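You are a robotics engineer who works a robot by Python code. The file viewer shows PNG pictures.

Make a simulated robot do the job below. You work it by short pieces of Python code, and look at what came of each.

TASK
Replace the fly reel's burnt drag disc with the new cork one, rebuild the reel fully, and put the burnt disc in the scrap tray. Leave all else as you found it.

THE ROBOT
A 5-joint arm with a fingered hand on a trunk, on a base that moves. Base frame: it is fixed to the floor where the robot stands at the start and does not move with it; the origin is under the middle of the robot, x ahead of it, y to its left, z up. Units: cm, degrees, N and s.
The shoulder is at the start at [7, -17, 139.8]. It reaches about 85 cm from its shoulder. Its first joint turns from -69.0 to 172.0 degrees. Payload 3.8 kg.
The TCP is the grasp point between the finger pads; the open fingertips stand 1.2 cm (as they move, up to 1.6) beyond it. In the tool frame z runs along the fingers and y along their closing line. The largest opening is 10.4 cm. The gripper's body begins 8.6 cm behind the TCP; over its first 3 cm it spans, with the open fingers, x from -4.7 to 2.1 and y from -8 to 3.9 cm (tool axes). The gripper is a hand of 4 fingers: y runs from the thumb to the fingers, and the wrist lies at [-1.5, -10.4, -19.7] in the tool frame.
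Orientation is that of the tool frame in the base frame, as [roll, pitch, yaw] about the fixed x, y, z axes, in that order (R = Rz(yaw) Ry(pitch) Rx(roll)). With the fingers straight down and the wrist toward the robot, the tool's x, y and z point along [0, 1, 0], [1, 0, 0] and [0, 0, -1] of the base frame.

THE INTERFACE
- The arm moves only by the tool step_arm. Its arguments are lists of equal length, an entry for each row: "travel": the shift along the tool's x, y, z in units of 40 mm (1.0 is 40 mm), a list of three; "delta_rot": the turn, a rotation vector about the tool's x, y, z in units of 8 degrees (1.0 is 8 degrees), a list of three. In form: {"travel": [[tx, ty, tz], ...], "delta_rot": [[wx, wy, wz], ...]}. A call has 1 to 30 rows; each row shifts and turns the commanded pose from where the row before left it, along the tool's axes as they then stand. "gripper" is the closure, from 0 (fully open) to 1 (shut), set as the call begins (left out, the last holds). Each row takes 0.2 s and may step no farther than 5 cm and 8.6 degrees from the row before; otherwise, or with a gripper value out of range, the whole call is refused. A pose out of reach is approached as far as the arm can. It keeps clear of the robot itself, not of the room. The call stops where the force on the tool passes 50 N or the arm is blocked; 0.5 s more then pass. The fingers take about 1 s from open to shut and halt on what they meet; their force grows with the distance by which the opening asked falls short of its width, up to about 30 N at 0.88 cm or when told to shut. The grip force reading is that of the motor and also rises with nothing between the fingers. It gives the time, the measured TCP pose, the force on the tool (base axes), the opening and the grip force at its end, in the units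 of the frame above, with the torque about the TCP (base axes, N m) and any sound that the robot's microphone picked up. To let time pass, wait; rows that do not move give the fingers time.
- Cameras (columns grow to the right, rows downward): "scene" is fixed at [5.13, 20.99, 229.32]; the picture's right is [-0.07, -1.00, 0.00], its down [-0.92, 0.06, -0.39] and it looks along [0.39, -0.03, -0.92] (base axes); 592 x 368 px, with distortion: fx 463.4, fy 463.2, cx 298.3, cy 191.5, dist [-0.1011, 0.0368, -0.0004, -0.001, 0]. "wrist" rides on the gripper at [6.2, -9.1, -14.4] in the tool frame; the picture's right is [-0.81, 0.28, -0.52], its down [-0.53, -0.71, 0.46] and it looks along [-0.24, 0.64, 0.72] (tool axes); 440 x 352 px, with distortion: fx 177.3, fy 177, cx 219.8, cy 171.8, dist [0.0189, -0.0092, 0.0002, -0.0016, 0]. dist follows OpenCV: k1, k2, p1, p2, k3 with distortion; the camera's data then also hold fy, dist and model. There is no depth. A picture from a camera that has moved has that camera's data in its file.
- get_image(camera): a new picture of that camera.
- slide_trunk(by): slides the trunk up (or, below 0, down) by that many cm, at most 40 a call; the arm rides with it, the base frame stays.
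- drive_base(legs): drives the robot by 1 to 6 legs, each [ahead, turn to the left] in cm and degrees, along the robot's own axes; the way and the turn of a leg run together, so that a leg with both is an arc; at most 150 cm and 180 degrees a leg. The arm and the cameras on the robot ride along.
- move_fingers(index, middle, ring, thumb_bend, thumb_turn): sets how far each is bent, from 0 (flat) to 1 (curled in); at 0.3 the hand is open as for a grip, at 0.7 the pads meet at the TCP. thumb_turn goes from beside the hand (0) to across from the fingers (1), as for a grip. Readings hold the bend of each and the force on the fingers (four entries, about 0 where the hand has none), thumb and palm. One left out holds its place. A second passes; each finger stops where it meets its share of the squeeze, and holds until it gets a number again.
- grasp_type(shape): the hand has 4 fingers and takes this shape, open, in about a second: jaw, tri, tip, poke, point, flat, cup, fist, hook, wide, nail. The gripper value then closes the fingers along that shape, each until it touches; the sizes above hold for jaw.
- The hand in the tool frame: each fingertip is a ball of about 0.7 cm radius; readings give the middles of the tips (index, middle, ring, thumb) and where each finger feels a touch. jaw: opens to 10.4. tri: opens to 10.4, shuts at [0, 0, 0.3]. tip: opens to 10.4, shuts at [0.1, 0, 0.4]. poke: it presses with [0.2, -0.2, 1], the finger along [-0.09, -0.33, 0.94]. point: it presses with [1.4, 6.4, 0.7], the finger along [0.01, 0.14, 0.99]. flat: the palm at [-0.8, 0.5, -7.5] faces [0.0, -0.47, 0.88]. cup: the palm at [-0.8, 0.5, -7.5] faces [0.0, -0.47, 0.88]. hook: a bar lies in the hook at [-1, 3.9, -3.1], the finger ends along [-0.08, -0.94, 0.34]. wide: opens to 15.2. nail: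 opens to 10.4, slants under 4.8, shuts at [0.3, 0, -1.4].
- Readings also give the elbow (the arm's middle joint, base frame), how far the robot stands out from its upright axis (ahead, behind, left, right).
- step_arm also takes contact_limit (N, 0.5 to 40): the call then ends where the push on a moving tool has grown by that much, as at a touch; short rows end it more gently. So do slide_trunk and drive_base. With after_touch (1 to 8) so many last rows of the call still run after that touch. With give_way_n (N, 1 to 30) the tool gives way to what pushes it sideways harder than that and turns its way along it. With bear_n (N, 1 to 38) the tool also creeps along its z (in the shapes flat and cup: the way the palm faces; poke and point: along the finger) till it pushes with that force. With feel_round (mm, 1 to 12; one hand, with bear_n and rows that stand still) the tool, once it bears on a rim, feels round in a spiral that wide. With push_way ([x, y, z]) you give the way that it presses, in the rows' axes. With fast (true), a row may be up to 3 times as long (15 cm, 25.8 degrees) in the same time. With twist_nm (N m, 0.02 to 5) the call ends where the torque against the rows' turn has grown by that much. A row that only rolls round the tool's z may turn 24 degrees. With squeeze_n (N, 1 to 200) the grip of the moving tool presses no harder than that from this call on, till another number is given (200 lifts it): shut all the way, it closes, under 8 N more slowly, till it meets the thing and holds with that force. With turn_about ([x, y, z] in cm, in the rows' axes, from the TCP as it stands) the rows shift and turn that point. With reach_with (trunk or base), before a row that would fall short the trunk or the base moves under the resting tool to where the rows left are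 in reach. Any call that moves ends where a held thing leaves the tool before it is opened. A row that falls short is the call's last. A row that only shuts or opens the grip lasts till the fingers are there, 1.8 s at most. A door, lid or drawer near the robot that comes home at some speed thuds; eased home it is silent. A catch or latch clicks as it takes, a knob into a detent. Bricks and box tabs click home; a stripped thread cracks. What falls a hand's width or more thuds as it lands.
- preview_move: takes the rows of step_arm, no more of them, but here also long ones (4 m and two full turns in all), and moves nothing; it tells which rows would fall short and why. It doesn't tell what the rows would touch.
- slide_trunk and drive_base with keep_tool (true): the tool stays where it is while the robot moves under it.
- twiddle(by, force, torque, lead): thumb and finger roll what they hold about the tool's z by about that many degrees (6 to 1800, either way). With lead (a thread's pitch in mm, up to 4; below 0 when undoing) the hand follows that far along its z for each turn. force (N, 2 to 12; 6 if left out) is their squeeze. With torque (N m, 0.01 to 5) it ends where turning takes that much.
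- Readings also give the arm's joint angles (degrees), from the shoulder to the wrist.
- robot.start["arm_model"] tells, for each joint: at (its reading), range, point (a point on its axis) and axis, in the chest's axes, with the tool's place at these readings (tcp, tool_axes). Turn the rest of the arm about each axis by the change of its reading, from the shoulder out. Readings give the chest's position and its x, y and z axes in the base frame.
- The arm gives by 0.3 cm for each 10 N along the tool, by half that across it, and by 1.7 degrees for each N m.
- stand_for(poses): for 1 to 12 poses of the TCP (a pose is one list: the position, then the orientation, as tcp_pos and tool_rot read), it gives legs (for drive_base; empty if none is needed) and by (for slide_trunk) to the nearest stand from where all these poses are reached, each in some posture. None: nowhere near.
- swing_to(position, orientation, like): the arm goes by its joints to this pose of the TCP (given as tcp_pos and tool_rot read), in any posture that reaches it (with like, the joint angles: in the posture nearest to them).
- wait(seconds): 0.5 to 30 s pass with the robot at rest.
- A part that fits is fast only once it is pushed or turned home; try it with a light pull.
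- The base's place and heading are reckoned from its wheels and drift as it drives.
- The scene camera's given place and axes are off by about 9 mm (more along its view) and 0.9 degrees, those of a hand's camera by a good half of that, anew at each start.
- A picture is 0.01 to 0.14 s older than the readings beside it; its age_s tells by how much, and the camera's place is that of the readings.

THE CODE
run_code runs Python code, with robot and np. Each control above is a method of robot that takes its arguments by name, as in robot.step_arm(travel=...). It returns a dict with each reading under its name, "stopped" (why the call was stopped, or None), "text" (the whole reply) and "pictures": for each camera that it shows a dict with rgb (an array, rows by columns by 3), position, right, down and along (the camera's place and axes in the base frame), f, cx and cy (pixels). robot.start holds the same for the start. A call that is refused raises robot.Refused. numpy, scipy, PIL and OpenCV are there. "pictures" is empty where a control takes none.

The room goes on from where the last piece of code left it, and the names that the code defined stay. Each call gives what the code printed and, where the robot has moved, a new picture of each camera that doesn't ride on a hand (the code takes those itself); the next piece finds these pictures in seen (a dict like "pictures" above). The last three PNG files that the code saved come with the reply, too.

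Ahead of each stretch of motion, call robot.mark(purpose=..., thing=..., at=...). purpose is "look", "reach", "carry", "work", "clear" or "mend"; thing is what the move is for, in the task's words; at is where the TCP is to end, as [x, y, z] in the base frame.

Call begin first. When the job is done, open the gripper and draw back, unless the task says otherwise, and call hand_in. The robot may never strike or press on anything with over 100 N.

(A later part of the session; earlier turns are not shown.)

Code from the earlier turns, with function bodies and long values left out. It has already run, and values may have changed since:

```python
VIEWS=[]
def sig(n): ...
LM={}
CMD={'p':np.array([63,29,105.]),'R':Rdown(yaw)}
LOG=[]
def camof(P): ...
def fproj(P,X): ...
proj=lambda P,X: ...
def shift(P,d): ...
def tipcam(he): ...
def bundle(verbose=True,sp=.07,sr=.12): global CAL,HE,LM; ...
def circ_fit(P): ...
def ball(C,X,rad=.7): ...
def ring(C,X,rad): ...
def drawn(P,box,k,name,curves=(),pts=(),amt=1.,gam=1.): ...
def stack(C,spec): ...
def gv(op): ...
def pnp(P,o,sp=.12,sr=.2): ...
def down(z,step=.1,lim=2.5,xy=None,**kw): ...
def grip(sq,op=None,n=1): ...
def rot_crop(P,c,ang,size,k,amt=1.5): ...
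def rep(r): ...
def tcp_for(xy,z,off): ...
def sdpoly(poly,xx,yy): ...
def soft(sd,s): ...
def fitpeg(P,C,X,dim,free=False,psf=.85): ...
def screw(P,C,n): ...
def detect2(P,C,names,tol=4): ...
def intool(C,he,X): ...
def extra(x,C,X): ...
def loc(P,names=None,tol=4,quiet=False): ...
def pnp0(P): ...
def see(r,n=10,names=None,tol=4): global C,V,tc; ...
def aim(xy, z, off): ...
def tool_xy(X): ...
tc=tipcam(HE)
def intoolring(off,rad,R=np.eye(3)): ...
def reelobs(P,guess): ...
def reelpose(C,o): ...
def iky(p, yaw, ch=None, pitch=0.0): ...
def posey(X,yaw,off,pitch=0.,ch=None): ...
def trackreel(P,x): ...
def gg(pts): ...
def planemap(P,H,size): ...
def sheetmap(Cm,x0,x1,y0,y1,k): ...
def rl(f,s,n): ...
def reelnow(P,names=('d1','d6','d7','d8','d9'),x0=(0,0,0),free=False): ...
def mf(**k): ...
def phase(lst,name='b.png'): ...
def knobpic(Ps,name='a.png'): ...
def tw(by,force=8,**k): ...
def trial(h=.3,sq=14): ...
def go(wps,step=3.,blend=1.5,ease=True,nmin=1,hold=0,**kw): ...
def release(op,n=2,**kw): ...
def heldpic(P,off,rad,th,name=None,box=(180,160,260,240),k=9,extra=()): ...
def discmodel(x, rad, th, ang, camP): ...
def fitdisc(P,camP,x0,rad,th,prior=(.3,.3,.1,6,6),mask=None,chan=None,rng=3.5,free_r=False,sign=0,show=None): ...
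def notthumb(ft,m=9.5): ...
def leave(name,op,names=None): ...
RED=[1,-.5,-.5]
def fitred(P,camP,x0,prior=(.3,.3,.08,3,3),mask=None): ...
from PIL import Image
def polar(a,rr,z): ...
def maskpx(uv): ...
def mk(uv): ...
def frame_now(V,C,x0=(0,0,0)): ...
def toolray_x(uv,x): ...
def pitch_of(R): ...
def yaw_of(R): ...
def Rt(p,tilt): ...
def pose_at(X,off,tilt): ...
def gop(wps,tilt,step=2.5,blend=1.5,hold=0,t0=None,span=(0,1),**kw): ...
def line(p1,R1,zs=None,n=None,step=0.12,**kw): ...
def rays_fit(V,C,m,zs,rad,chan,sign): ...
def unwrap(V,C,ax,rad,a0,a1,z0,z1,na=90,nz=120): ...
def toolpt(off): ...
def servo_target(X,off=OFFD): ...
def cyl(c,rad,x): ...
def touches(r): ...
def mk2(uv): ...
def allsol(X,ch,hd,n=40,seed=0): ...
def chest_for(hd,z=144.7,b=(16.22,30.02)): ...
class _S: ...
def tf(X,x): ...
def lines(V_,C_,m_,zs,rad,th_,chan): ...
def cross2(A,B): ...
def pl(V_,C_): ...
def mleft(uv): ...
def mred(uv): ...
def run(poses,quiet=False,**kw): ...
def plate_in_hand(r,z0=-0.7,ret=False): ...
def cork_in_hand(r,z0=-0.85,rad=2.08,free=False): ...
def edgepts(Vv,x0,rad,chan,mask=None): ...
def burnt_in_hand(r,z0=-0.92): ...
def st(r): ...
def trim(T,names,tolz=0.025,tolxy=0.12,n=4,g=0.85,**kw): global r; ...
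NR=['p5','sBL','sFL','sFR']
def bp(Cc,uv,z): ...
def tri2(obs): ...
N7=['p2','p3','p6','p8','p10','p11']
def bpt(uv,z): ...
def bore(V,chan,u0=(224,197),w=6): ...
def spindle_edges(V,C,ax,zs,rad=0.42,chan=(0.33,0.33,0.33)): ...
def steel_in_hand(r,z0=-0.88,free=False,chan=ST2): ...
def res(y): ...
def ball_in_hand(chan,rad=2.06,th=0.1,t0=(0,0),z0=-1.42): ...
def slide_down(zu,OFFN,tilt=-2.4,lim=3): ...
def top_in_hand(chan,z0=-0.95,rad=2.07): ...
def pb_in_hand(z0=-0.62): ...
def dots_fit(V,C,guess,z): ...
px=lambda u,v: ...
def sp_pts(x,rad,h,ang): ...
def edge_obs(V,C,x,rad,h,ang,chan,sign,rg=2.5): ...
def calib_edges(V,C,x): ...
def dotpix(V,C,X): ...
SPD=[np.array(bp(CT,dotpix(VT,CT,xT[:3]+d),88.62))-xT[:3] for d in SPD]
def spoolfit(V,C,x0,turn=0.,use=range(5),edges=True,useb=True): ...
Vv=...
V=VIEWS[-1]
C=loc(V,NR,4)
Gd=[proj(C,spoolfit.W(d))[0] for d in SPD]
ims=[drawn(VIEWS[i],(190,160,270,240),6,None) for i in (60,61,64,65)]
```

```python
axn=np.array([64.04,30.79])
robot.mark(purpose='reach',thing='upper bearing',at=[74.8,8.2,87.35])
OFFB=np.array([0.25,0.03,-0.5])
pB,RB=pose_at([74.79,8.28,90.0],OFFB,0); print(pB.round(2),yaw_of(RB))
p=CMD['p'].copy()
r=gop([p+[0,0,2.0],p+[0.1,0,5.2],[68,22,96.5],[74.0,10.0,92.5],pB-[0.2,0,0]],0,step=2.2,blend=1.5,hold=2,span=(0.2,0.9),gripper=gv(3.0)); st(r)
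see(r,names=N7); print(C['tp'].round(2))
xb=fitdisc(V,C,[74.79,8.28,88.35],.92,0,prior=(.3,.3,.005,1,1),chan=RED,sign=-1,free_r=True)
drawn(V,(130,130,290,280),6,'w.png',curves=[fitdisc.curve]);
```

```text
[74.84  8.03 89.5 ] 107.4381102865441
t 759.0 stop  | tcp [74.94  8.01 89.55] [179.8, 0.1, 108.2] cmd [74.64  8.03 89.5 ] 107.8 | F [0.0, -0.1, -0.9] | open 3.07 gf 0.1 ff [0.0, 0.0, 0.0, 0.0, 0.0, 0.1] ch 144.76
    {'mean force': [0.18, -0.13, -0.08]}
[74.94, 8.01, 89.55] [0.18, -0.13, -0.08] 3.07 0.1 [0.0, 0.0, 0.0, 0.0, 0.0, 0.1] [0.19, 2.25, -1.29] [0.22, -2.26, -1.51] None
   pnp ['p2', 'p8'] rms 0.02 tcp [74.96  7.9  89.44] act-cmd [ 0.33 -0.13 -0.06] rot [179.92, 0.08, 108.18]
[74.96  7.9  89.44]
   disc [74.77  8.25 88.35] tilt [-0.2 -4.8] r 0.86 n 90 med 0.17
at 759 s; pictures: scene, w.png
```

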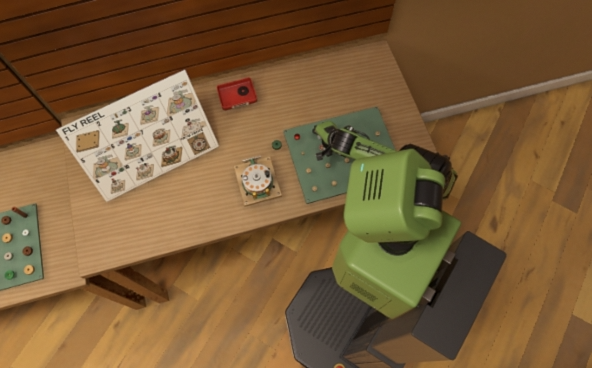

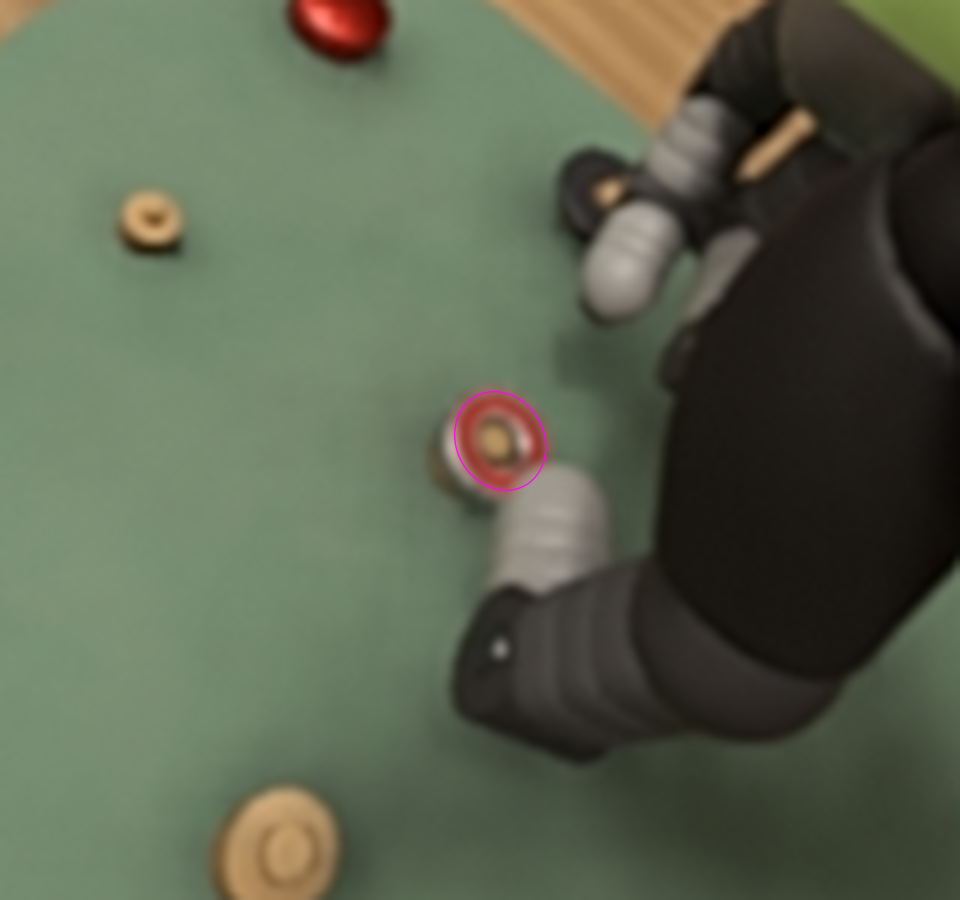

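```python
for i,(t,p,R,q) in enumerate(LOG):
    if 368<t<405 or 672<t<728:
        print(i,t,p.round(2),'%.1f'%pitch_of(R),q['opening'],q['gripper_force'],q['finger forces'][0],q['finger forces'][4],q['fingertips'][0],q['fingertips'][3],q.get('touch'))
C=loc(V,None,4); xb=fitdisc(V,C,[74.79,8.28,88.35],.92,0,prior=(.3,.3,.005,.2,.2),chan=RED,sign=-1,free_r=True)
for i in (60,61,64,65):
    Vv=VIEWS[i]; print(i,Vv['C']['tp'].round(2))
```

```text
111 369.6 [80.5  33.   87.98] 0.0 3.26 0.0 0.3 0.0 [0.18, 2.24, -1.39] [0.24, -2.48, -1.42] [None, None, [-2.76, -0.86, -3.69], None]
112 372.5 [63.95 30.83 94.2 ] 0.0 3.21 0.0 0.0 0.0 [0.18, 2.24, -1.39] [0.24, -2.48, -1.42] None
113 373.8 [64.   31.06 92.6 ] -4.6 4.42 0.0 0.1 0.1 [0.12, 3.04, -1.43] [0.11, -3.0, -1.56] None
114 375.6 [63.97 31.16 89.83] -4.6 4.42 0.1 0.1 0.1 [0.12, 3.04, -1.43] [0.11, -3.0, -1.56] None
115 376.7 [63.95 31.14 89.45] -4.6 4.42 0.1 0.0 0.0 [0.12, 3.04, -1.43] [0.11, -3.0, -1.56] None
116 377.7 [63.95 31.13 89.29] -4.6 4.46 0.0 0.2 0.1 [0.07, 2.93, -1.47] [0.11, -3.0, -1.56] None
117 379.0 [63.94 31.11 89.04] -4.6 4.46 0.1 0.7 0.1 [0.07, 2.93, -1.47] [0.11, -3.0, -1.56] [[0.01, 5.22, -1.78], None, None, None]
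118 381.3 [63.82 31.02 88.55] -4.6 3.96 0.1 9.6 0.1 [0.28, 2.56, -1.48] [0.22, -2.91, -1.53] [[0.45, 2.16, -0.83], None, None, None]
119 382.1 [63.87 31.07 89.1 ] -4.6 4.11 0.1 0.0 0.1 [0.21, 2.79, -1.33] [0.12, -2.83, -1.51] [None, [-0.16, 0.2, -3.11], None, None]
120 383.8 [63.98 31.03 93.  ] -6.5 4.09 0.0 0.0 0.0 [0.21, 2.79, -1.33] [0.12, -2.83, -1.51] None
121 386.6 [63.98 31.03 91.3 ] -6.5 4.54 0.0 0.0 0.1 [0.08, 3.0, 0.45] [0.04, -3.06, 0.27] None
122 388.0 [63.99 31.03 89.8 ] -6.5 4.54 0.1 0.0 0.0 [0.08, 3.0, 0.45] [0.04, -3.06, 0.27] None
123 389.9 [64.04 30.98 89.75] -6.5 3.2 5.0 2.8 3.2 [0.11, 2.18, 0.42] [0.0, -2.48, 0.32] [[0.11, 1.97, 0.39], None, None, [-0.02, -2.19, 0.27]]
124 392.5 [64.04 30.98 90.2 ] -6.5 4.94 0.0 0.1 0.0 [-0.02, 3.22, 0.42] [-0.15, -3.31, 0.27] None
125 394.1 [64.04 30.98 99.5 ] 0.0 4.94 0.0 0.1 0.0 [-0.02, 3.22, 0.42] [-0.15, -3.31, 0.27] None
248 674.3 [64.01 30.51 93.92] -2.6 3.31 5.2 9.4 3.9 [0.19, 2.25, -1.46] [0.2, -2.44, -1.58] [[0.15, 2.12, -0.92], None, None, [-0.11, -1.98, -0.77]]
249 676.8 [64.05 30.53 92.47] -2.3 3.31 4.9 9.4 4.0 [0.19, 2.25, -1.46] [0.2, -2.44, -1.58] [[0.1, 2.11, -0.89], None, None, [-0.06, -1.96, -0.81]]
250 678.0 [64.   30.51 92.27] -2.4 3.31 5.3 9.7 4.3 [0.19, 2.25, -1.46] [0.2, -2.44, -1.58] [[0.16, 2.1, -0.94], None, None, [-0.1, -2.06, -0.85]]
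251 681.4 [64.01 30.43 88.81] -2.4 2.82 0.7 3.5 2.1 [0.22, 2.03, -1.43] [0.23, -2.28, -1.5] [[-0.03, 1.61, -0.79], None, None, [-0.15, -1.82, -0.8]]
252 682.6 [64.01 30.43 88.81] -2.4 4.45 0.1 0.1 0.0 [0.08, 2.88, -1.45] [0.12, -3.01, -1.43] None
253 683.8 [64.06 30.48 92.2 ] -2.4 4.37 0.1 0.0 0.0 [0.14, 2.77, -1.37] [0.12, -3.01, -1.43] None
254 686.7 [66.77 13.43 87.87] -6.0 4.37 0.0 0.0 0.0 [0.14, 2.77, -1.37] [0.12, -3.01, -1.43] None
255 687.5 [66.66 13.36 87.18] -6.0 4.37 0.1 0.0 0.1 [0.14, 2.77, -1.37] [0.12, -3.01, -1.43] None
256 688.1 [66.66 13.36 87.1 ] -6.0 4.37 0.1 0.0 0.0 [0.14, 2.77, -1.37] [0.12, -3.01, -1.43] None
257 689.4 [66.66 13.36 87.1 ] -6.0 3.62 4.8 5.3 6.0 [0.19, 2.45, -1.35] [0.26, -2.62, -1.55] [[0.04, 1.92, -1.1], None, None, [-0.04, -2.05, -0.94]]
258 690.3 [66.66 13.36 87.45] -6.0 3.58 5.0 4.0 4.3 [0.19, 2.45, -1.35] [0.2, -2.6, -1.5] [[-0.19, 1.95, -0.77], None, None, [-0.13, -2.17, -0.81]]
259 692.4 [66.66 13.36 87.17] -6.0 3.6 4.7 5.2 5.3 [0.19, 2.45, -1.35] [0.2, -2.6, -1.5] [[-0.06, 1.97, -0.92], None, None, [-0.04, -2.14, -0.87]]
260 693.2 [66.66 13.36 87.59] -6.0 3.57 5.4 3.9 3.8 [0.19, 2.45, -1.35] [0.2, -2.6, -1.5] [[-0.22, 2.0, -0.8], None, None, [-0.21, -2.11, -0.69]]
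261 695.1 [66.59 13.5  87.21] -6.0 3.53 4.7 6.0 4.7 [0.23, 2.44, -1.42] [0.2, -2.6, -1.5] [[-0.14, 1.95, -0.99], None, None, [-0.06, -2.05, -0.86]]
262 696.0 [66.54 13.59 87.21] -6.0 4.1 0.1 0.0 0.1 [0.16, 2.71, -1.48] [0.13, -2.87, -1.52] None
263 697.1 [66.48 13.7  87.26] -6.0 4.12 0.1 0.1 0.1 [0.16, 2.76, -1.49] [0.13, -2.87, -1.52] None
264 698.4 [66.48 13.7  87.26] -6.0 3.46 5.4 5.2 4.9 [0.19, 2.44, -1.26] [0.23, -2.66, -1.44] [[-0.06, 2.05, -0.85], None, None, [-0.08, -2.06, -0.76]]
265 699.4 [66.48 13.7  87.71] -6.0 3.42 4.9 4.8 4.4 [0.19, 2.44, -1.26] [0.23, -2.66, -1.44] [[-0.27, 1.99, -0.72], None, None, [-0.17, -2.14, -0.72]]
266 701.9 [66.48 13.7  89.31] -13.7 3.42 4.9 4.6 4.6 [0.19, 2.44, -1.26] [0.23, -2.66, -1.44] [[-0.35, 1.96, -0.67], None, None, [-0.08, -2.12, -0.7]]
267 704.0 [66.49 13.74 88.31] -13.7 3.42 5.5 4.6 4.6 [0.19, 2.44, -1.26] [0.23, -2.66, -1.44] [[-0.32, 1.97, -0.75], None, None, [-0.28, -2.13, -0.66]]
268 705.9 [66.46 13.82 87.27] -13.7 3.47 4.9 6.5 5.3 [0.27, 2.42, -1.34] [0.23, -2.66, -1.44] [[-0.32, 1.9, -0.8], None, None, [-0.16, -2.15, -0.73]]
269 707.6 [66.46 13.82 87.29] -13.7 4.08 0.0 0.0 0.1 [0.18, 2.67, -1.44] [0.24, -2.93, -1.39] None
270 708.4 [66.45 13.86 87.19] -13.7 4.08 0.1 0.0 0.0 [0.18, 2.67, -1.44] [0.24, -2.93, -1.39] None
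271 709.7 [66.45 13.86 87.19] -13.7 3.5 5.2 5.5 5.5 [0.23, 2.51, -1.39] [0.23, -2.71, -1.55] [[-0.06, 2.01, -0.8], None, None, [-0.07, -2.07, -0.79]]
272 710.6 [66.45 13.86 87.69] -13.7 3.48 4.8 4.9 4.7 [0.12, 2.47, -1.32] [0.22, -2.61, -1.47] [[-0.11, 2.01, -0.82], None, None, [-0.16, -2.14, -0.77]]
273 712.1 [66.45 13.86 88.49] -13.7 3.48 5.2 4.9 4.8 [0.12, 2.47, -1.32] [0.22, -2.61, -1.47] [[-0.28, 1.98, -0.76], None, None, [-0.23, -2.05, -0.74]]
274 718.4 [63.89 30.88 94.11] -15.0 3.5 5.1 4.8 4.9 [0.18, 2.45, -1.4] [0.28, -2.74, -1.46] [[-0.22, 2.0, -0.84], None, None, [-0.06, -2.07, -0.74]]
275 719.4 [63.74 30.97 93.89] -15.5 3.5 5.1 4.8 4.8 [0.18, 2.45, -1.4] [0.28, -2.74, -1.46] [[-0.17, 2.01, -0.82], None, None, [-0.13, -2.08, -0.7]]
276 721.2 [63.78 31.   93.09] -15.5 3.5 4.9 4.8 4.9 [0.18, 2.45, -1.4] [0.28, -2.74, -1.46] [[-0.17, 2.06, -0.89], None, None, [-0.11, -2.1, -0.74]]
277 724.5 [63.71 30.94 91.01] -15.5 3.45 4.9 4.7 4.2 [0.18, 2.45, -1.4] [0.16, -2.59, -1.39] [[-0.14, 1.99, -0.81], None, None, [-0.15, -2.08, -0.72]]
278 726.6 [63.74 30.91 90.25] -15.5 3.43 4.5 4.5 5.8 [0.18, 2.45, -1.4] [0.17, -2.75, -1.35] [[-0.28, 2.06, -0.82], None, None, [-0.12, -2.12, -0.75]]
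279 727.6 [63.76 30.91 90.55] -15.0 4.1 0.1 0.0 0.0 [0.23, 2.78, -1.4] [0.19, -2.87, -1.39] None
   pnp ['p2', 'p5', 'p8', 'ps'] rms 0.18 tcp [74.97  7.9  89.42] act-cmd [ 0.33 -0.13 -0.08] rot [179.9, 0.17, 108.22]
   disc [74.77  8.24 88.35] tilt [-0.  -0.1] r 0.89 n 90 med 0.16
60 [64.06 30.27 91.46]
61 [63.91 30.73 94.23]
64 [74.44  8.23 87.35]
65 [74.44  8.2  87.33]
at 759 s; pictures: none, as the robot has not moved
```

```python
XB=np.array([74.77,8.25,87.83])
OFFB=np.array([0.25,0.03,-0.48])
tg=servo_target(XB,OFFB); p=CMD['p'].copy()
ps=[(np.r_[p[:2]+(tg[:2]-p[:2])*min(1,1.8*u),p[2]+(tg[2]-p[2])*u],Rt(tg,0)) for u in (0.3,0.6,0.85,1,1,1)]
r=run(ps,contact_limit=3); st(r)
see(r,names=N7); print(C['tp'].round(2),tool_xy(XB))
xb=fitdisc(V,C,[74.79,8.28,88.35],.89,0,prior=(.3,.3,.005,.2,.2),chan=RED,sign=-1,free_r=True); print(tool_xy(xb[:3]))
drawn(V,(180,150,280,250),9,'w.png',curves=[fitdisc.curve]);
```

```text
t 760.4 stop  | tcp [74.75  8.13 87.61] [179.8, 0.1, 110.5] cmd [74.49  8.14 87.43] 110.2 | F [0.0, 0.9, 0.2] | open 3.07 gf 0.1 ff [0.1, 0.0, 0.0, 0.0, 0.1, 0.1] ch 144.76
    {'mean force': [-0.47, -0.11, 0.13]}
[74.75, 8.13, 87.61] [-0.47, -0.11, 0.13] 3.07 0.1 [0.1, 0.0, 0.0, 0.0, 0.1, 0.1] [0.19, 2.25, -1.29] [0.22, -2.26, -1.51] None
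   pnp ['p2', 'p8'] rms 0.02 tcp [74.79  8.05 87.58] act-cmd [ 0.3  -0.09  0.15] rot [179.82, 0.08, 110.64]
[74.79  8.05 87.58] [ 0.2   0.05 -0.25]
   disc [74.77  8.23 88.35] tilt [-0.  -0.1] r 0.90 n 90 med 0.07
[ 0.17  0.05 -0.77]
at 760 s; pictures: scene, w.png
```

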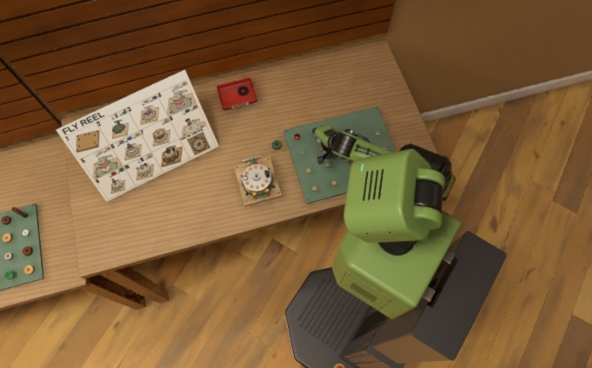

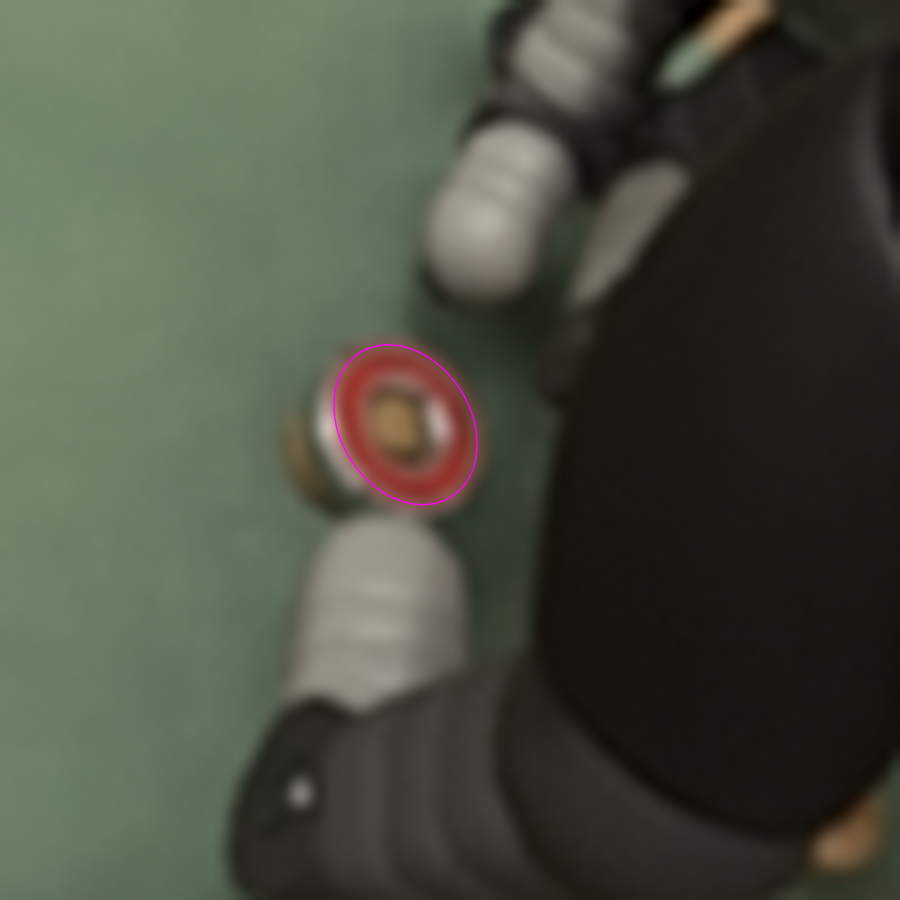

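```python
r=run([(CMD['p']+[0.0,-0.04,-0.27],CMD['R'])]*2,quiet=True)
see(r,names=N7); print(C['tp'].round(2),tool_xy(XB))
if abs(C['tp'][2]-87.3)<0.08:
    r=run([(CMD['p'],CMD['R'])]*3,gripper=gv(1.45),squeeze_n=5); st(r)
    see(r,names=N7); print(C['tp'].round(2),tool_xy(XB))
xb=fitdisc(V,C,[74.79,8.28,88.35],.89,0,prior=(.3,.3,.005,.2,.2),chan=RED,sign=-1,mask=notthumb(r['fingertips'])); print(tool_xy(xb[:3]))
drawn(V,(180,150,280,250),9,'w.png',curves=[fitdisc.curve]);
```

```text
pnp ['p8'] rms 0.01 tcp [74.81  7.93 87.32] act-cmd [ 0.32 -0.17  0.16] rot [179.84, 0.07, 110.41]
[74.81  7.93 87.32] [ 0.31  0.08 -0.52]
t 762.7 stop  | tcp [74.94  8.04 87.39] [179.8, 0.1, 110.5] cmd [74.49  8.1  87.16] 110.2 | F [3.5, 0.1, 0.9] | open 1.52 gf 2.0 ff [4.4, 0.0, 0.0, 0.1, 1.4, 0.1] ch 144.76
    {'mean force': [1.26, 0.05, 0.74], 'touch': [[0.14, 0.89, -0.87], None, None, [0.49, -1.06, -0.94]]}
[74.94, 8.04, 87.39] [1.26, 0.05, 0.74] 1.52 2.0 [4.4, 0.0, 0.0, 0.1, 1.4, 0.1] [0.29, 1.41, -1.31] [0.14, -1.59, -1.64] [[0.14, 0.89, -0.87], None, None, [0.49, -1.06, -0.94]]
   pnp ['p8'] rms 0.00 tcp [74.91  8.   87.29] act-cmd [ 0.42 -0.1   0.13] rot [179.77, 0.0, 110.53]
[74.91  8.   87.29] [ 0.29 -0.04 -0.54]
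   disc [74.69  8.23 88.35] tilt [-0. -0.] r 0.89 n 46 med 0.08
[ 0.3  -0.12 -1.06]
at 763 s; pictures: scene, w.png
```

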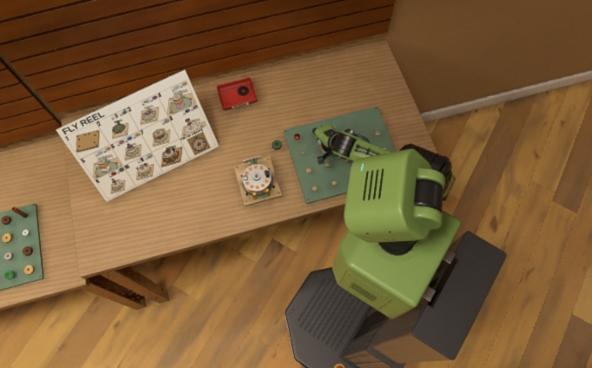

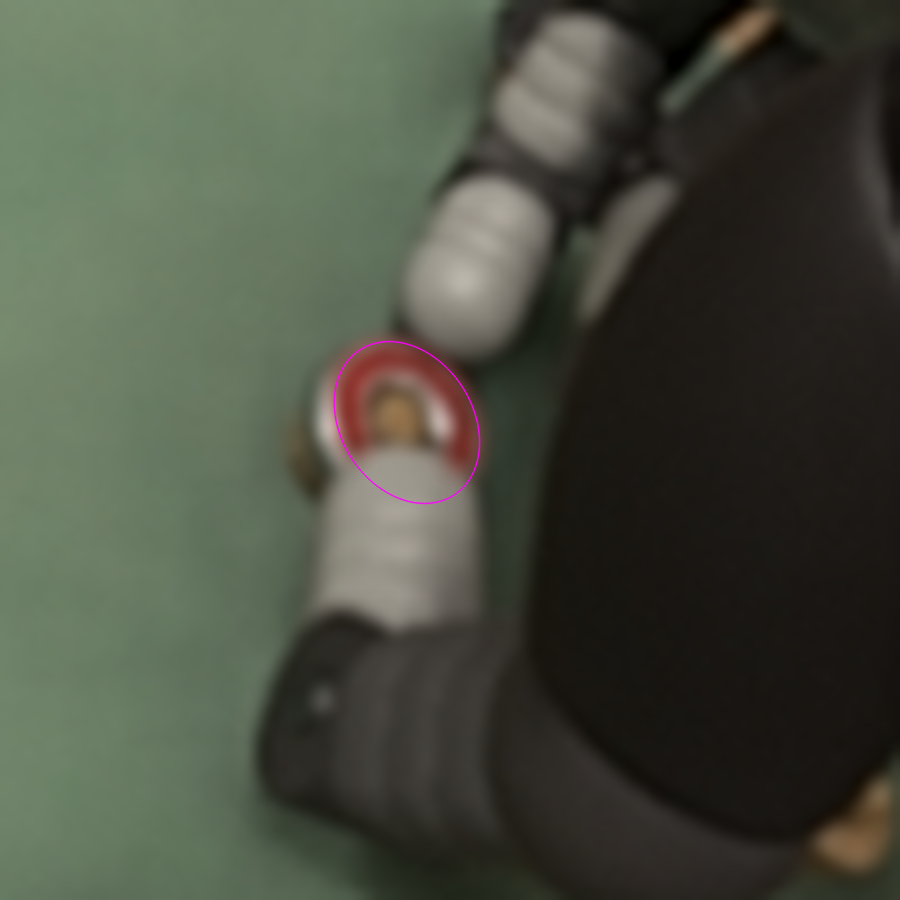

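```python
robot.mark(purpose='carry',thing='upper bearing',at=[64.2,30.6,91.55])
p=CMD['p']+0.1*CMD['R'][:,1]
r=run([(p+[0,0,z],CMD['R']) for z in (0,0.1,0.3,0.55,0.85,0.85,0.85)]); st(r)
see(r,names=N7); print(C['tp'].round(2))
ub=fitdisc(V,tc,[0.3,-0.1,-1.05],.89,0,prior=(.3,.3,.3,5,5),chan=RED,sign=-1,mask=notthumb(r['fingertips']))
drawn(V,(180,150,280,250),9,'w.png',curves=[fitdisc.curve]);
```

```text
t 764.4 stop stopped in row 7: the held thing left the tool; the commanded pose is  | tcp [74.83  8.09 87.82] [179.7, 0.2, 110.5] cmd [74.83  8.09 87.82] 110.5 | F [-0.6, 0.3, 0.4] | open 1.52 gf 0.1 ff [0.0, 0.1, 0.0, 0.0, 0.0, 0.1] ch 144.76
    {'mean force': [0.13, -0.38, -0.01]}
[74.83, 8.09, 87.82] [0.13, -0.38, -0.01] 1.52 0.1 [0.0, 0.1, 0.0, 0.0, 0.0, 0.1] [0.38, 1.48, -1.46] [0.31, -1.46, -1.56] None
   pnp ['p2', 'p8'] rms 0.03 tcp [74.79  8.02 87.94] act-cmd [-0.04 -0.07  0.12] rot [179.73, 0.18, 110.57]
[74.79  8.02 87.94]
   disc [ 0.46 -0.44 -0.9 ] tilt [-15.3  -0.2] r 0.89 n 46 med 0.05
at 764 s; pictures: scene, w.png
```

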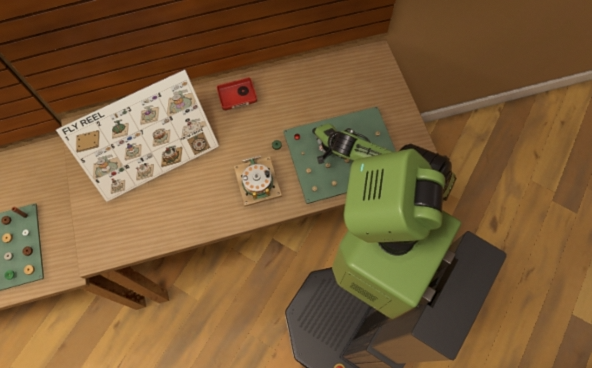

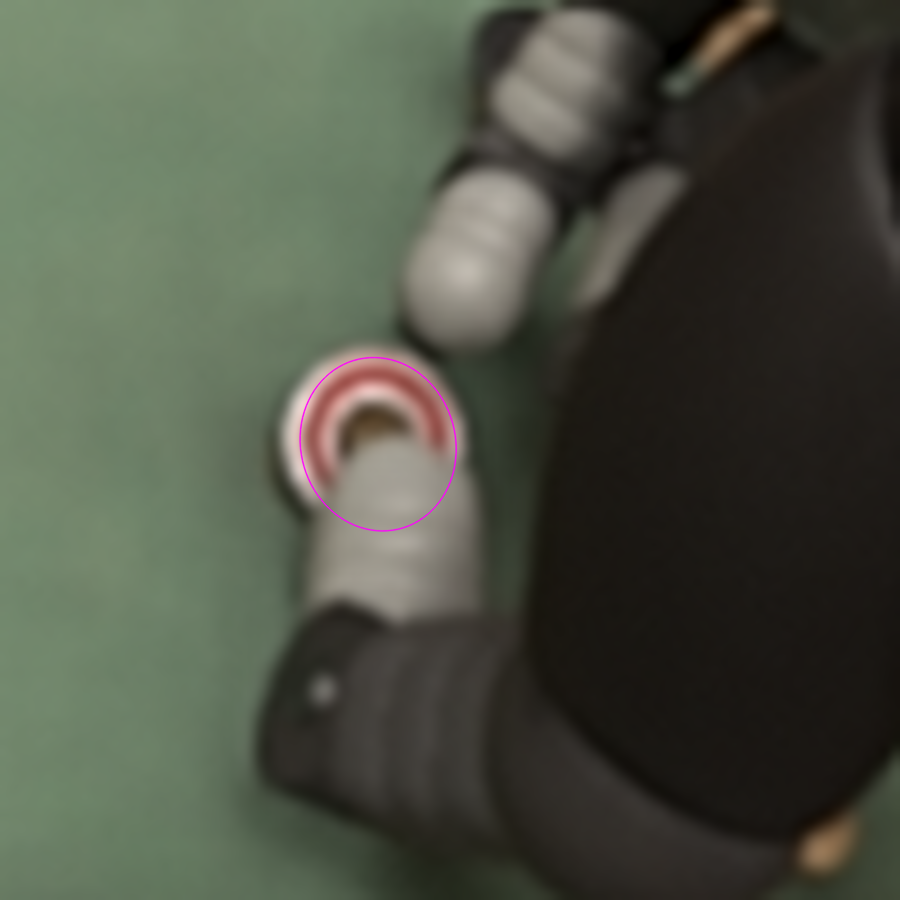

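```python
robot.mark(purpose='mend',thing='upper bearing',at=[74.8,8.1,87.2])
r=release(3.0,n=3); st(r)
see(r,n=16,names=N7); print(C['tp'].round(2))
xb=fitdisc(V,C,[74.7,8.23,88.5],.89,0,prior=(.3,.3,.2,20,20),chan=RED,sign=-1,mask=notthumb(r['fingertips'])); print(tool_xy(xb[:3]))
drawn(V,(190,165,260,235),13,'w.png',curves=[fitdisc.curve]);
```

```text
[74.83, 8.11, 87.84] [0.11, 0.07, 0.12] 2.92 0.1 [0.1, 0.0, 0.1, 0.0, 0.0, 0.1] [0.19, 2.17, -1.39] [0.15, -2.3, -1.47] None
   pnp ['p2', 'p8'] rms 0.02 tcp [74.8   8.08 87.97] act-cmd [-0.03 -0.01  0.15] rot [179.7, 0.18, 110.56]
[74.8   8.08 87.97]
   disc [74.49  8.25 88.48] tilt [  5.2 -17.3] r 0.89 n 68 med 0.06
[ 0.26 -0.22 -0.51]
at 765 s; pictures: scene, w.png
```

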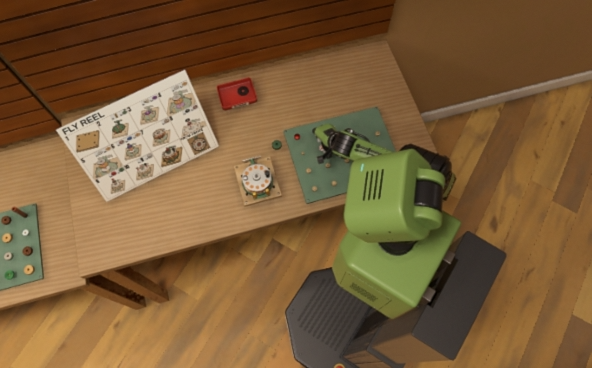

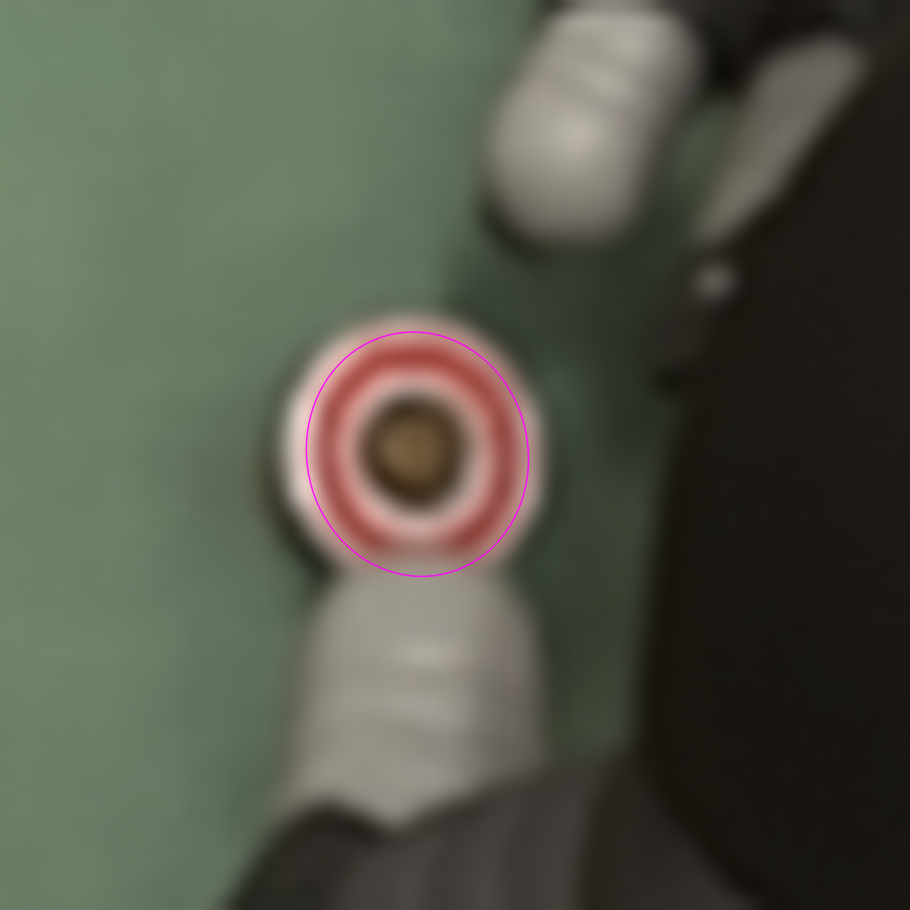

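```python
XB=np.array([74.78,8.26,87.83])
OFFB=np.array([0.27,-0.05,-0.83])
tg=servo_target(XB,OFFB); p=CMD['p'].copy(); print((tg-p).round(2))
R1=Rt(tg,0)
r=run([(p+(tg-p)*u,R1) for u in (0.35,0.7,1,1,1)],contact_limit=3); st(r)
see(r,names=['p2','p8','ps','p5']); print(C['tp'].round(2),tool_xy(XB))
xb=fitdisc(V,C,[74.49,8.25,88.48,5,-17],.89,0,prior=(.3,.3,.05,20,20),chan=RED,sign=-1,mask=notthumb(r['fingertips'])); print(tool_xy(xb[:3]))
drawn(V,(190,165,260,235),13,'w.png',curves=[fitdisc.curve]);
```

```text
[ 0.13 -0.06 -0.97]
t 766.6 stop  | tcp [74.98  8.05 87.02] [179.9, 0.0, 110.5] cmd [74.96  8.03 86.85] 109.8 | F [0.8, -0.2, 0.0] | open 2.92 gf 0.0 ff [0.0, 0.0, 0.1, 0.2, 0.1, 0.1] ch 144.76
    {'mean force': [0.23, -0.2, 0.33]}
[74.98, 8.05, 87.02] [0.23, -0.2, 0.33] 2.92 0.0 [0.0, 0.0, 0.1, 0.2, 0.1, 0.1] [0.19, 2.17, -1.39] [0.15, -2.3, -1.47] None
   pnp ['p8', 'ps', 'p5'] rms 0.06 tcp [74.95  8.03 86.98] act-cmd [-0.01 -0.    0.13] rot [179.73, 0.09, 110.68]
[74.95  8.03 86.98] [ 0.27 -0.08 -0.86]
   disc [74.53  8.24 88.46] tilt [  3.9 -17.5] r 0.89 n 82 med 0.07
[ 0.35 -0.31 -1.48]
at 767 s; pictures: scene, w.png
```

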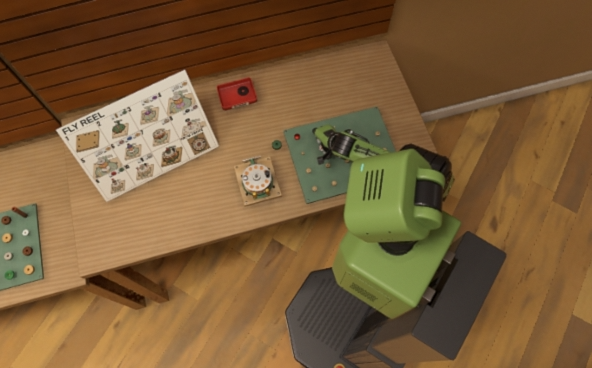

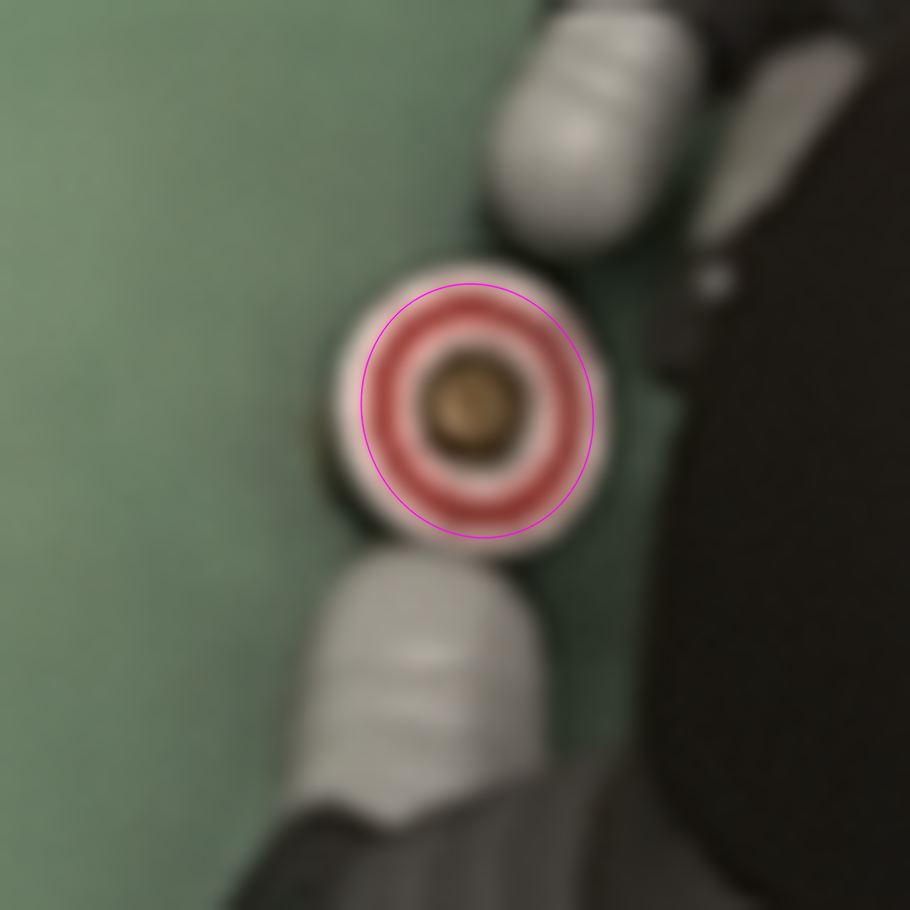

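```python
r=run([(CMD['p'],CMD['R'])]*3,gripper=gv(2.1),squeeze_n=3); st(r)
see(r,names=['p8','ps','p5']); print(C['tp'].round(2),tool_xy(XB))
xb=fitdisc(V,C,[74.65,8.25,88.4,2,-9],.89,0,prior=(.3,.3,.05,20,20),chan=RED,sign=-1,mask=notthumb(r['fingertips'])); print(tool_xy(xb[:3]))
drawn(V,(190,165,260,235),13,'w.png',curves=[fitdisc.curve]);
```

```text
t 768.0 stop  | tcp [74.99  8.03 87.03] [179.9, 0.1, 110.6] cmd [74.96  8.03 86.85] 109.8 | F [0.1, -0.2, 0.6] | open 2.22 gf 0.0 ff [0.0, 0.1, 0.0, 0.1, 0.1, 0.0] ch 144.76
    {'mean force': [0.09, 0.2, -0.23]}
[74.99, 8.03, 87.03] [0.09, 0.2, -0.23] 2.22 0.0 [0.0, 0.1, 0.0, 0.1, 0.1, 0.0] [0.26, 1.85, -1.36] [0.21, -1.79, -1.46] None
   pnp ['p8', 'ps', 'p5'] rms 0.07 tcp [74.95  8.01 86.99] act-cmd [-0.01 -0.03  0.14] rot [179.72, 0.14, 110.68]
[74.95  8.01 86.99] [ 0.3  -0.07 -0.84]
   disc [74.77  8.29 88.38] tilt [-0.2 -1.8] r 0.89 n 70 med 0.11
[ 0.33 -0.06 -1.39]
at 768 s; pictures: scene, w.png
```

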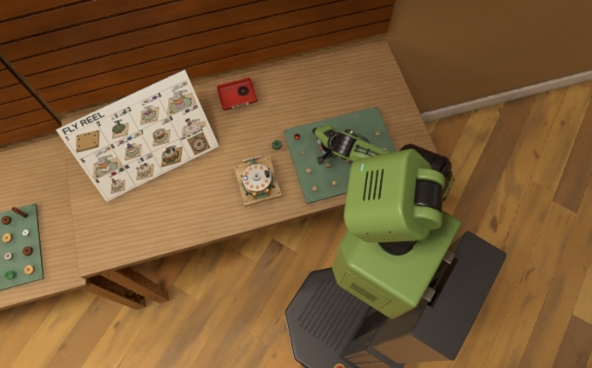

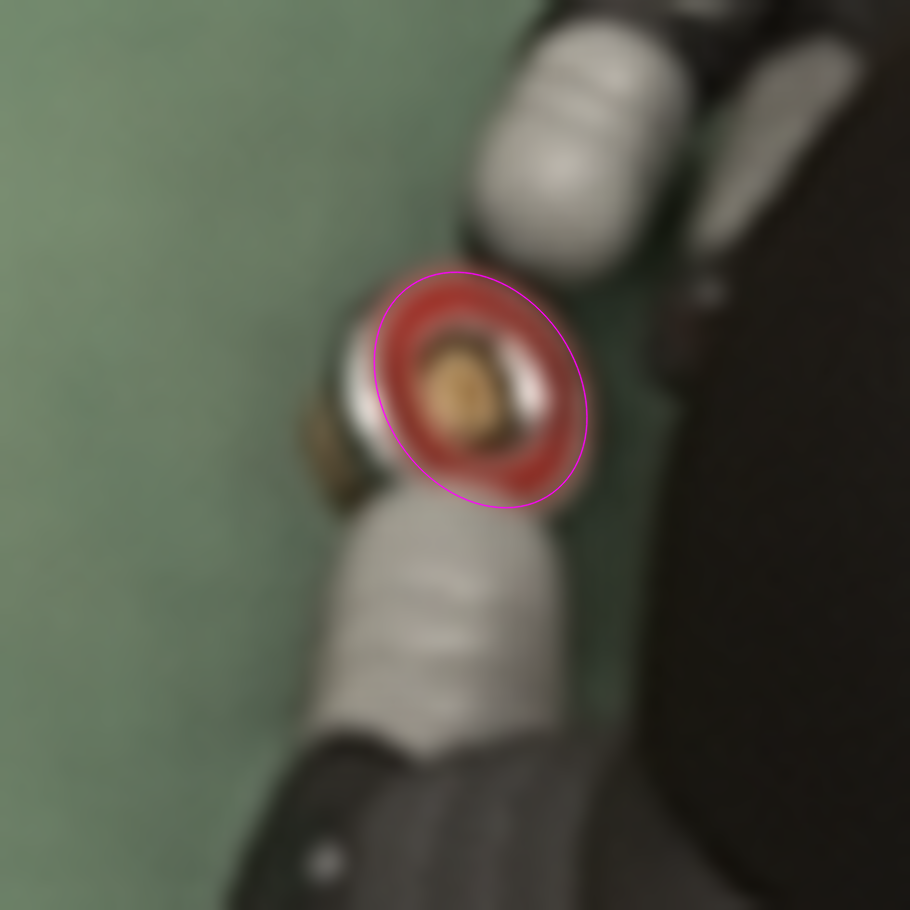

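```python
r=run([(CMD['p'],CMD['R'])]*4,gripper=gv(1.3),squeeze_n=5); st(r)
see(r,names=['p8','ps','p5']); print(C['tp'].round(2),tool_xy(XB))
xb=fitdisc(V,C,[74.77,8.27,88.36,0,0],.89,0,prior=(.3,.3,.05,20,20),chan=RED,sign=-1,mask=notthumb(r['fingertips'])); print(tool_xy(xb[:3]))
drawn(V,(190,165,260,235),13,'w.png',curves=[fitdisc.curve]);
```

```text
t 769.7 stop  | tcp [74.97  8.04 87.07] [179.8, 0.0, 110.6] cmd [74.96  8.03 86.85] 109.8 | F [0.7, -0.7, 1.0] | open 1.49 gf 5.1 ff [4.1, 0.0, 0.0, 0.1, 3.9, 0.0] ch 144.76
    {'mean force': [0.09, -0.14, 0.71], 'touch': [[0.21, 0.91, -1.11], None, None, [0.22, -0.99, -1.2]]}
[74.97, 8.04, 87.07] [0.09, -0.14, 0.71] 1.49 5.1 [4.1, 0.0, 0.0, 0.1, 3.9, 0.0] [0.3, 1.49, -1.46] [0.38, -1.58, -1.52] [[0.21, 0.91, -1.11], None, None, [0.22, -0.99, -1.2]]
   pnp ['p8', 'ps', 'p5'] rms 0.07 tcp [74.93  8.02 87.04] act-cmd [-0.03 -0.01  0.2 ] rot [179.72, 0.17, 110.68]
[74.93  8.02 87.04] [ 0.28 -0.06 -0.79]
   disc [74.76  8.34 88.35] tilt [ 1.5 -3.2] r 0.89 n 49 med 0.09
[ 0.35 -0.04 -1.31]
at 770 s; pictures: scene, w.png
```

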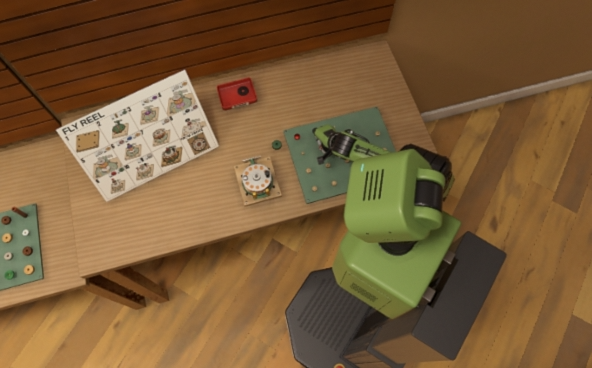

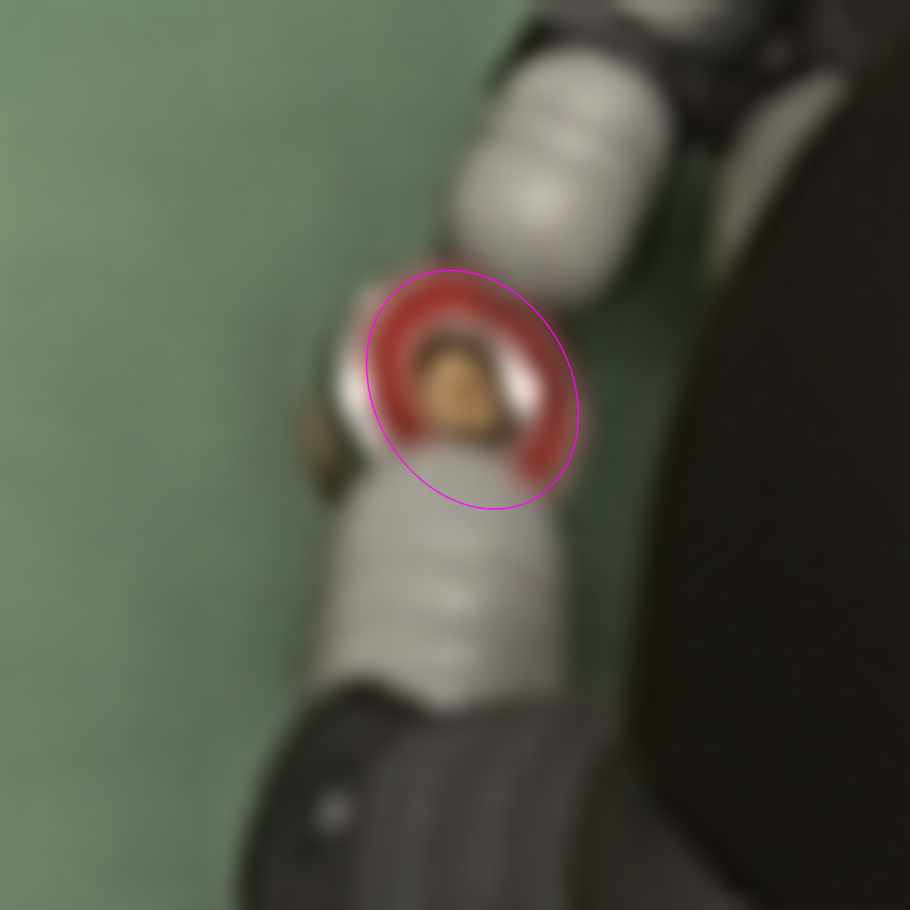

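```python
robot.mark(purpose='carry',thing='upper bearing',at=[64.2,30.6,91.5])
p=CMD['p'].copy()
r=run([(p+[0,0,z],CMD['R']) for z in (0.15,0.35,0.6,0.9,1.3,1.3,1.3)]); st(r)
see(r,names=N7); print(C['tp'].round(2))
ub=fitdisc(V,tc,[0.35,-0.04,-1.3],.89,0,prior=(.3,.3,.15,8,8),chan=RED,sign=-1,mask=notthumb(r['fingertips']))
drawn(V,(190,165,260,235),13,'w.png',curves=[fitdisc.curve]);
```

```text
t 772.0 stop  | tcp [74.87  8.03 88.37] [179.4, 0.2, 110.5] cmd [74.96  8.03 88.15] 109.8 | F [-0.4, 0.6, -0.9] | open 1.45 gf 5.5 ff [3.5, 0.0, 0.0, 0.0, 3.8, 0.0] ch 144.76
    {'mean force': [-0.02, 0.13, -0.02], 'touch': [[0.06, 0.93, -0.9], None, None, [0.1, -1.01, -0.89]]}
[74.87, 8.03, 88.37] [-0.02, 0.13, -0.02] 1.45 5.5 [3.5, 0.0, 0.0, 0.0, 3.8, 0.0] [0.24, 1.37, -1.38] [0.38, -1.58, -1.52] [[0.06, 0.93, -0.9], None, None, [0.1, -1.01, -0.89]]
   pnp ['p2', 'p8'] rms 0.03 tcp [74.92  8.02 88.33] act-cmd [-0.04 -0.01  0.19] rot [179.41, 0.37, 110.54]
[74.92  8.02 88.33]
   disc [ 0.39 -0.15 -1.24] tilt [-4.9 -3. ] r 0.89 n 45 med 0.07
at 772 s; pictures: scene, w.png
```

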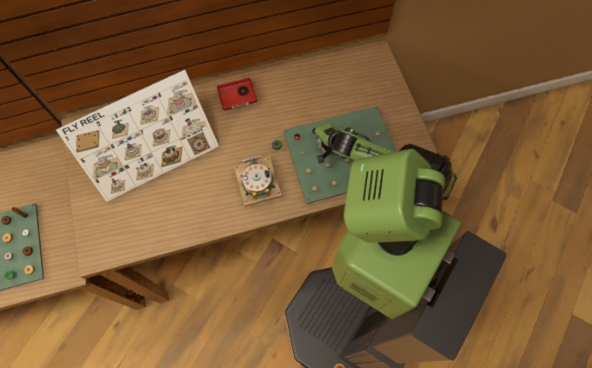

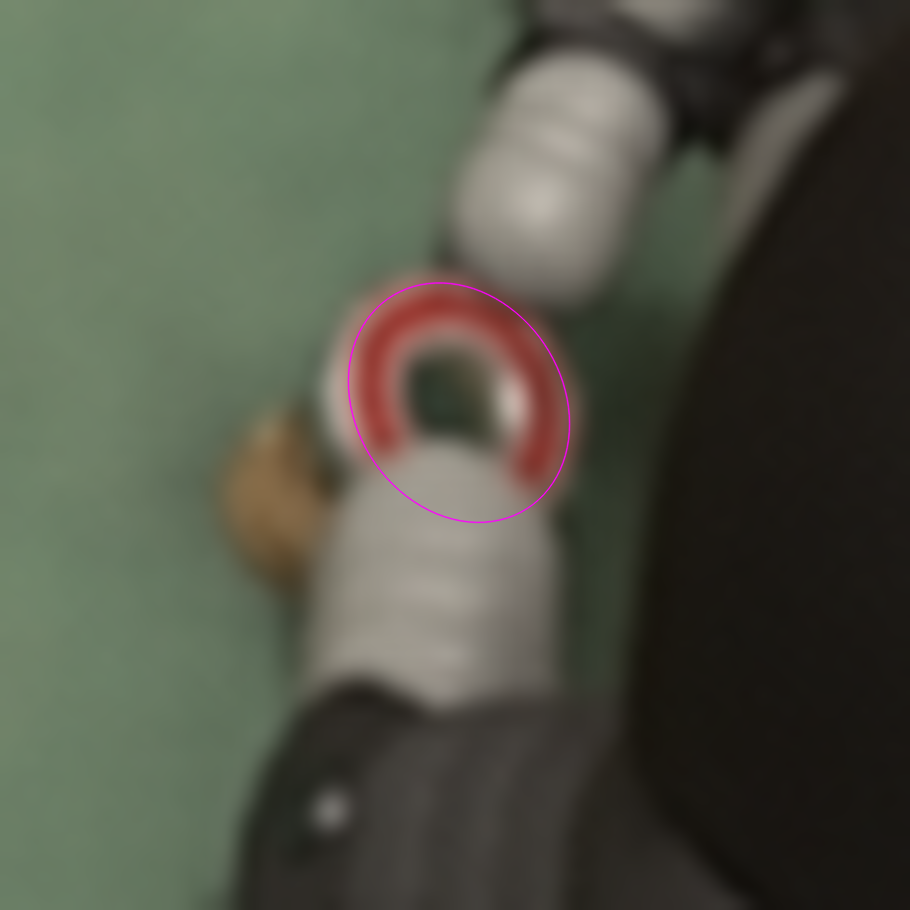

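```python
r=robot.wait(seconds=0.6); st(r)
see(r,names=N7)
ub2=fitdisc(V,tc,[0.35,-0.04,-1.3],.89,0,prior=(.3,.3,.15,8,8),chan=RED,sign=-1,mask=notthumb(r['fingertips']))
print(proj(tc,ub[:3]),proj(tc,ub2[:3]))
```

```text
[74.87, 8.02, 88.37] [-0.01, -0.2, -0.01] 1.45 5.0 [3.5, 0.0, 0.1, 0.0, 3.8, 0.0] [0.24, 1.37, -1.38] [0.38, -1.58, -1.52] [[0.09, 0.97, -0.89], None, None, [0.07, -1.08, -0.86]]
   pnp ['p2', 'p8'] rms 0.03 tcp [74.92  8.01 88.33] act-cmd [-0.04 -0.02  0.19] rot [179.41, 0.38, 110.55]
   disc [ 0.39 -0.15 -1.24] tilt [-5.3 -2.5] r 0.89 n 45 med 0.05
[[224.98563266 195.27227239]] [[224.97650506 195.27828799]]
at 773 s; pictures: scene
```

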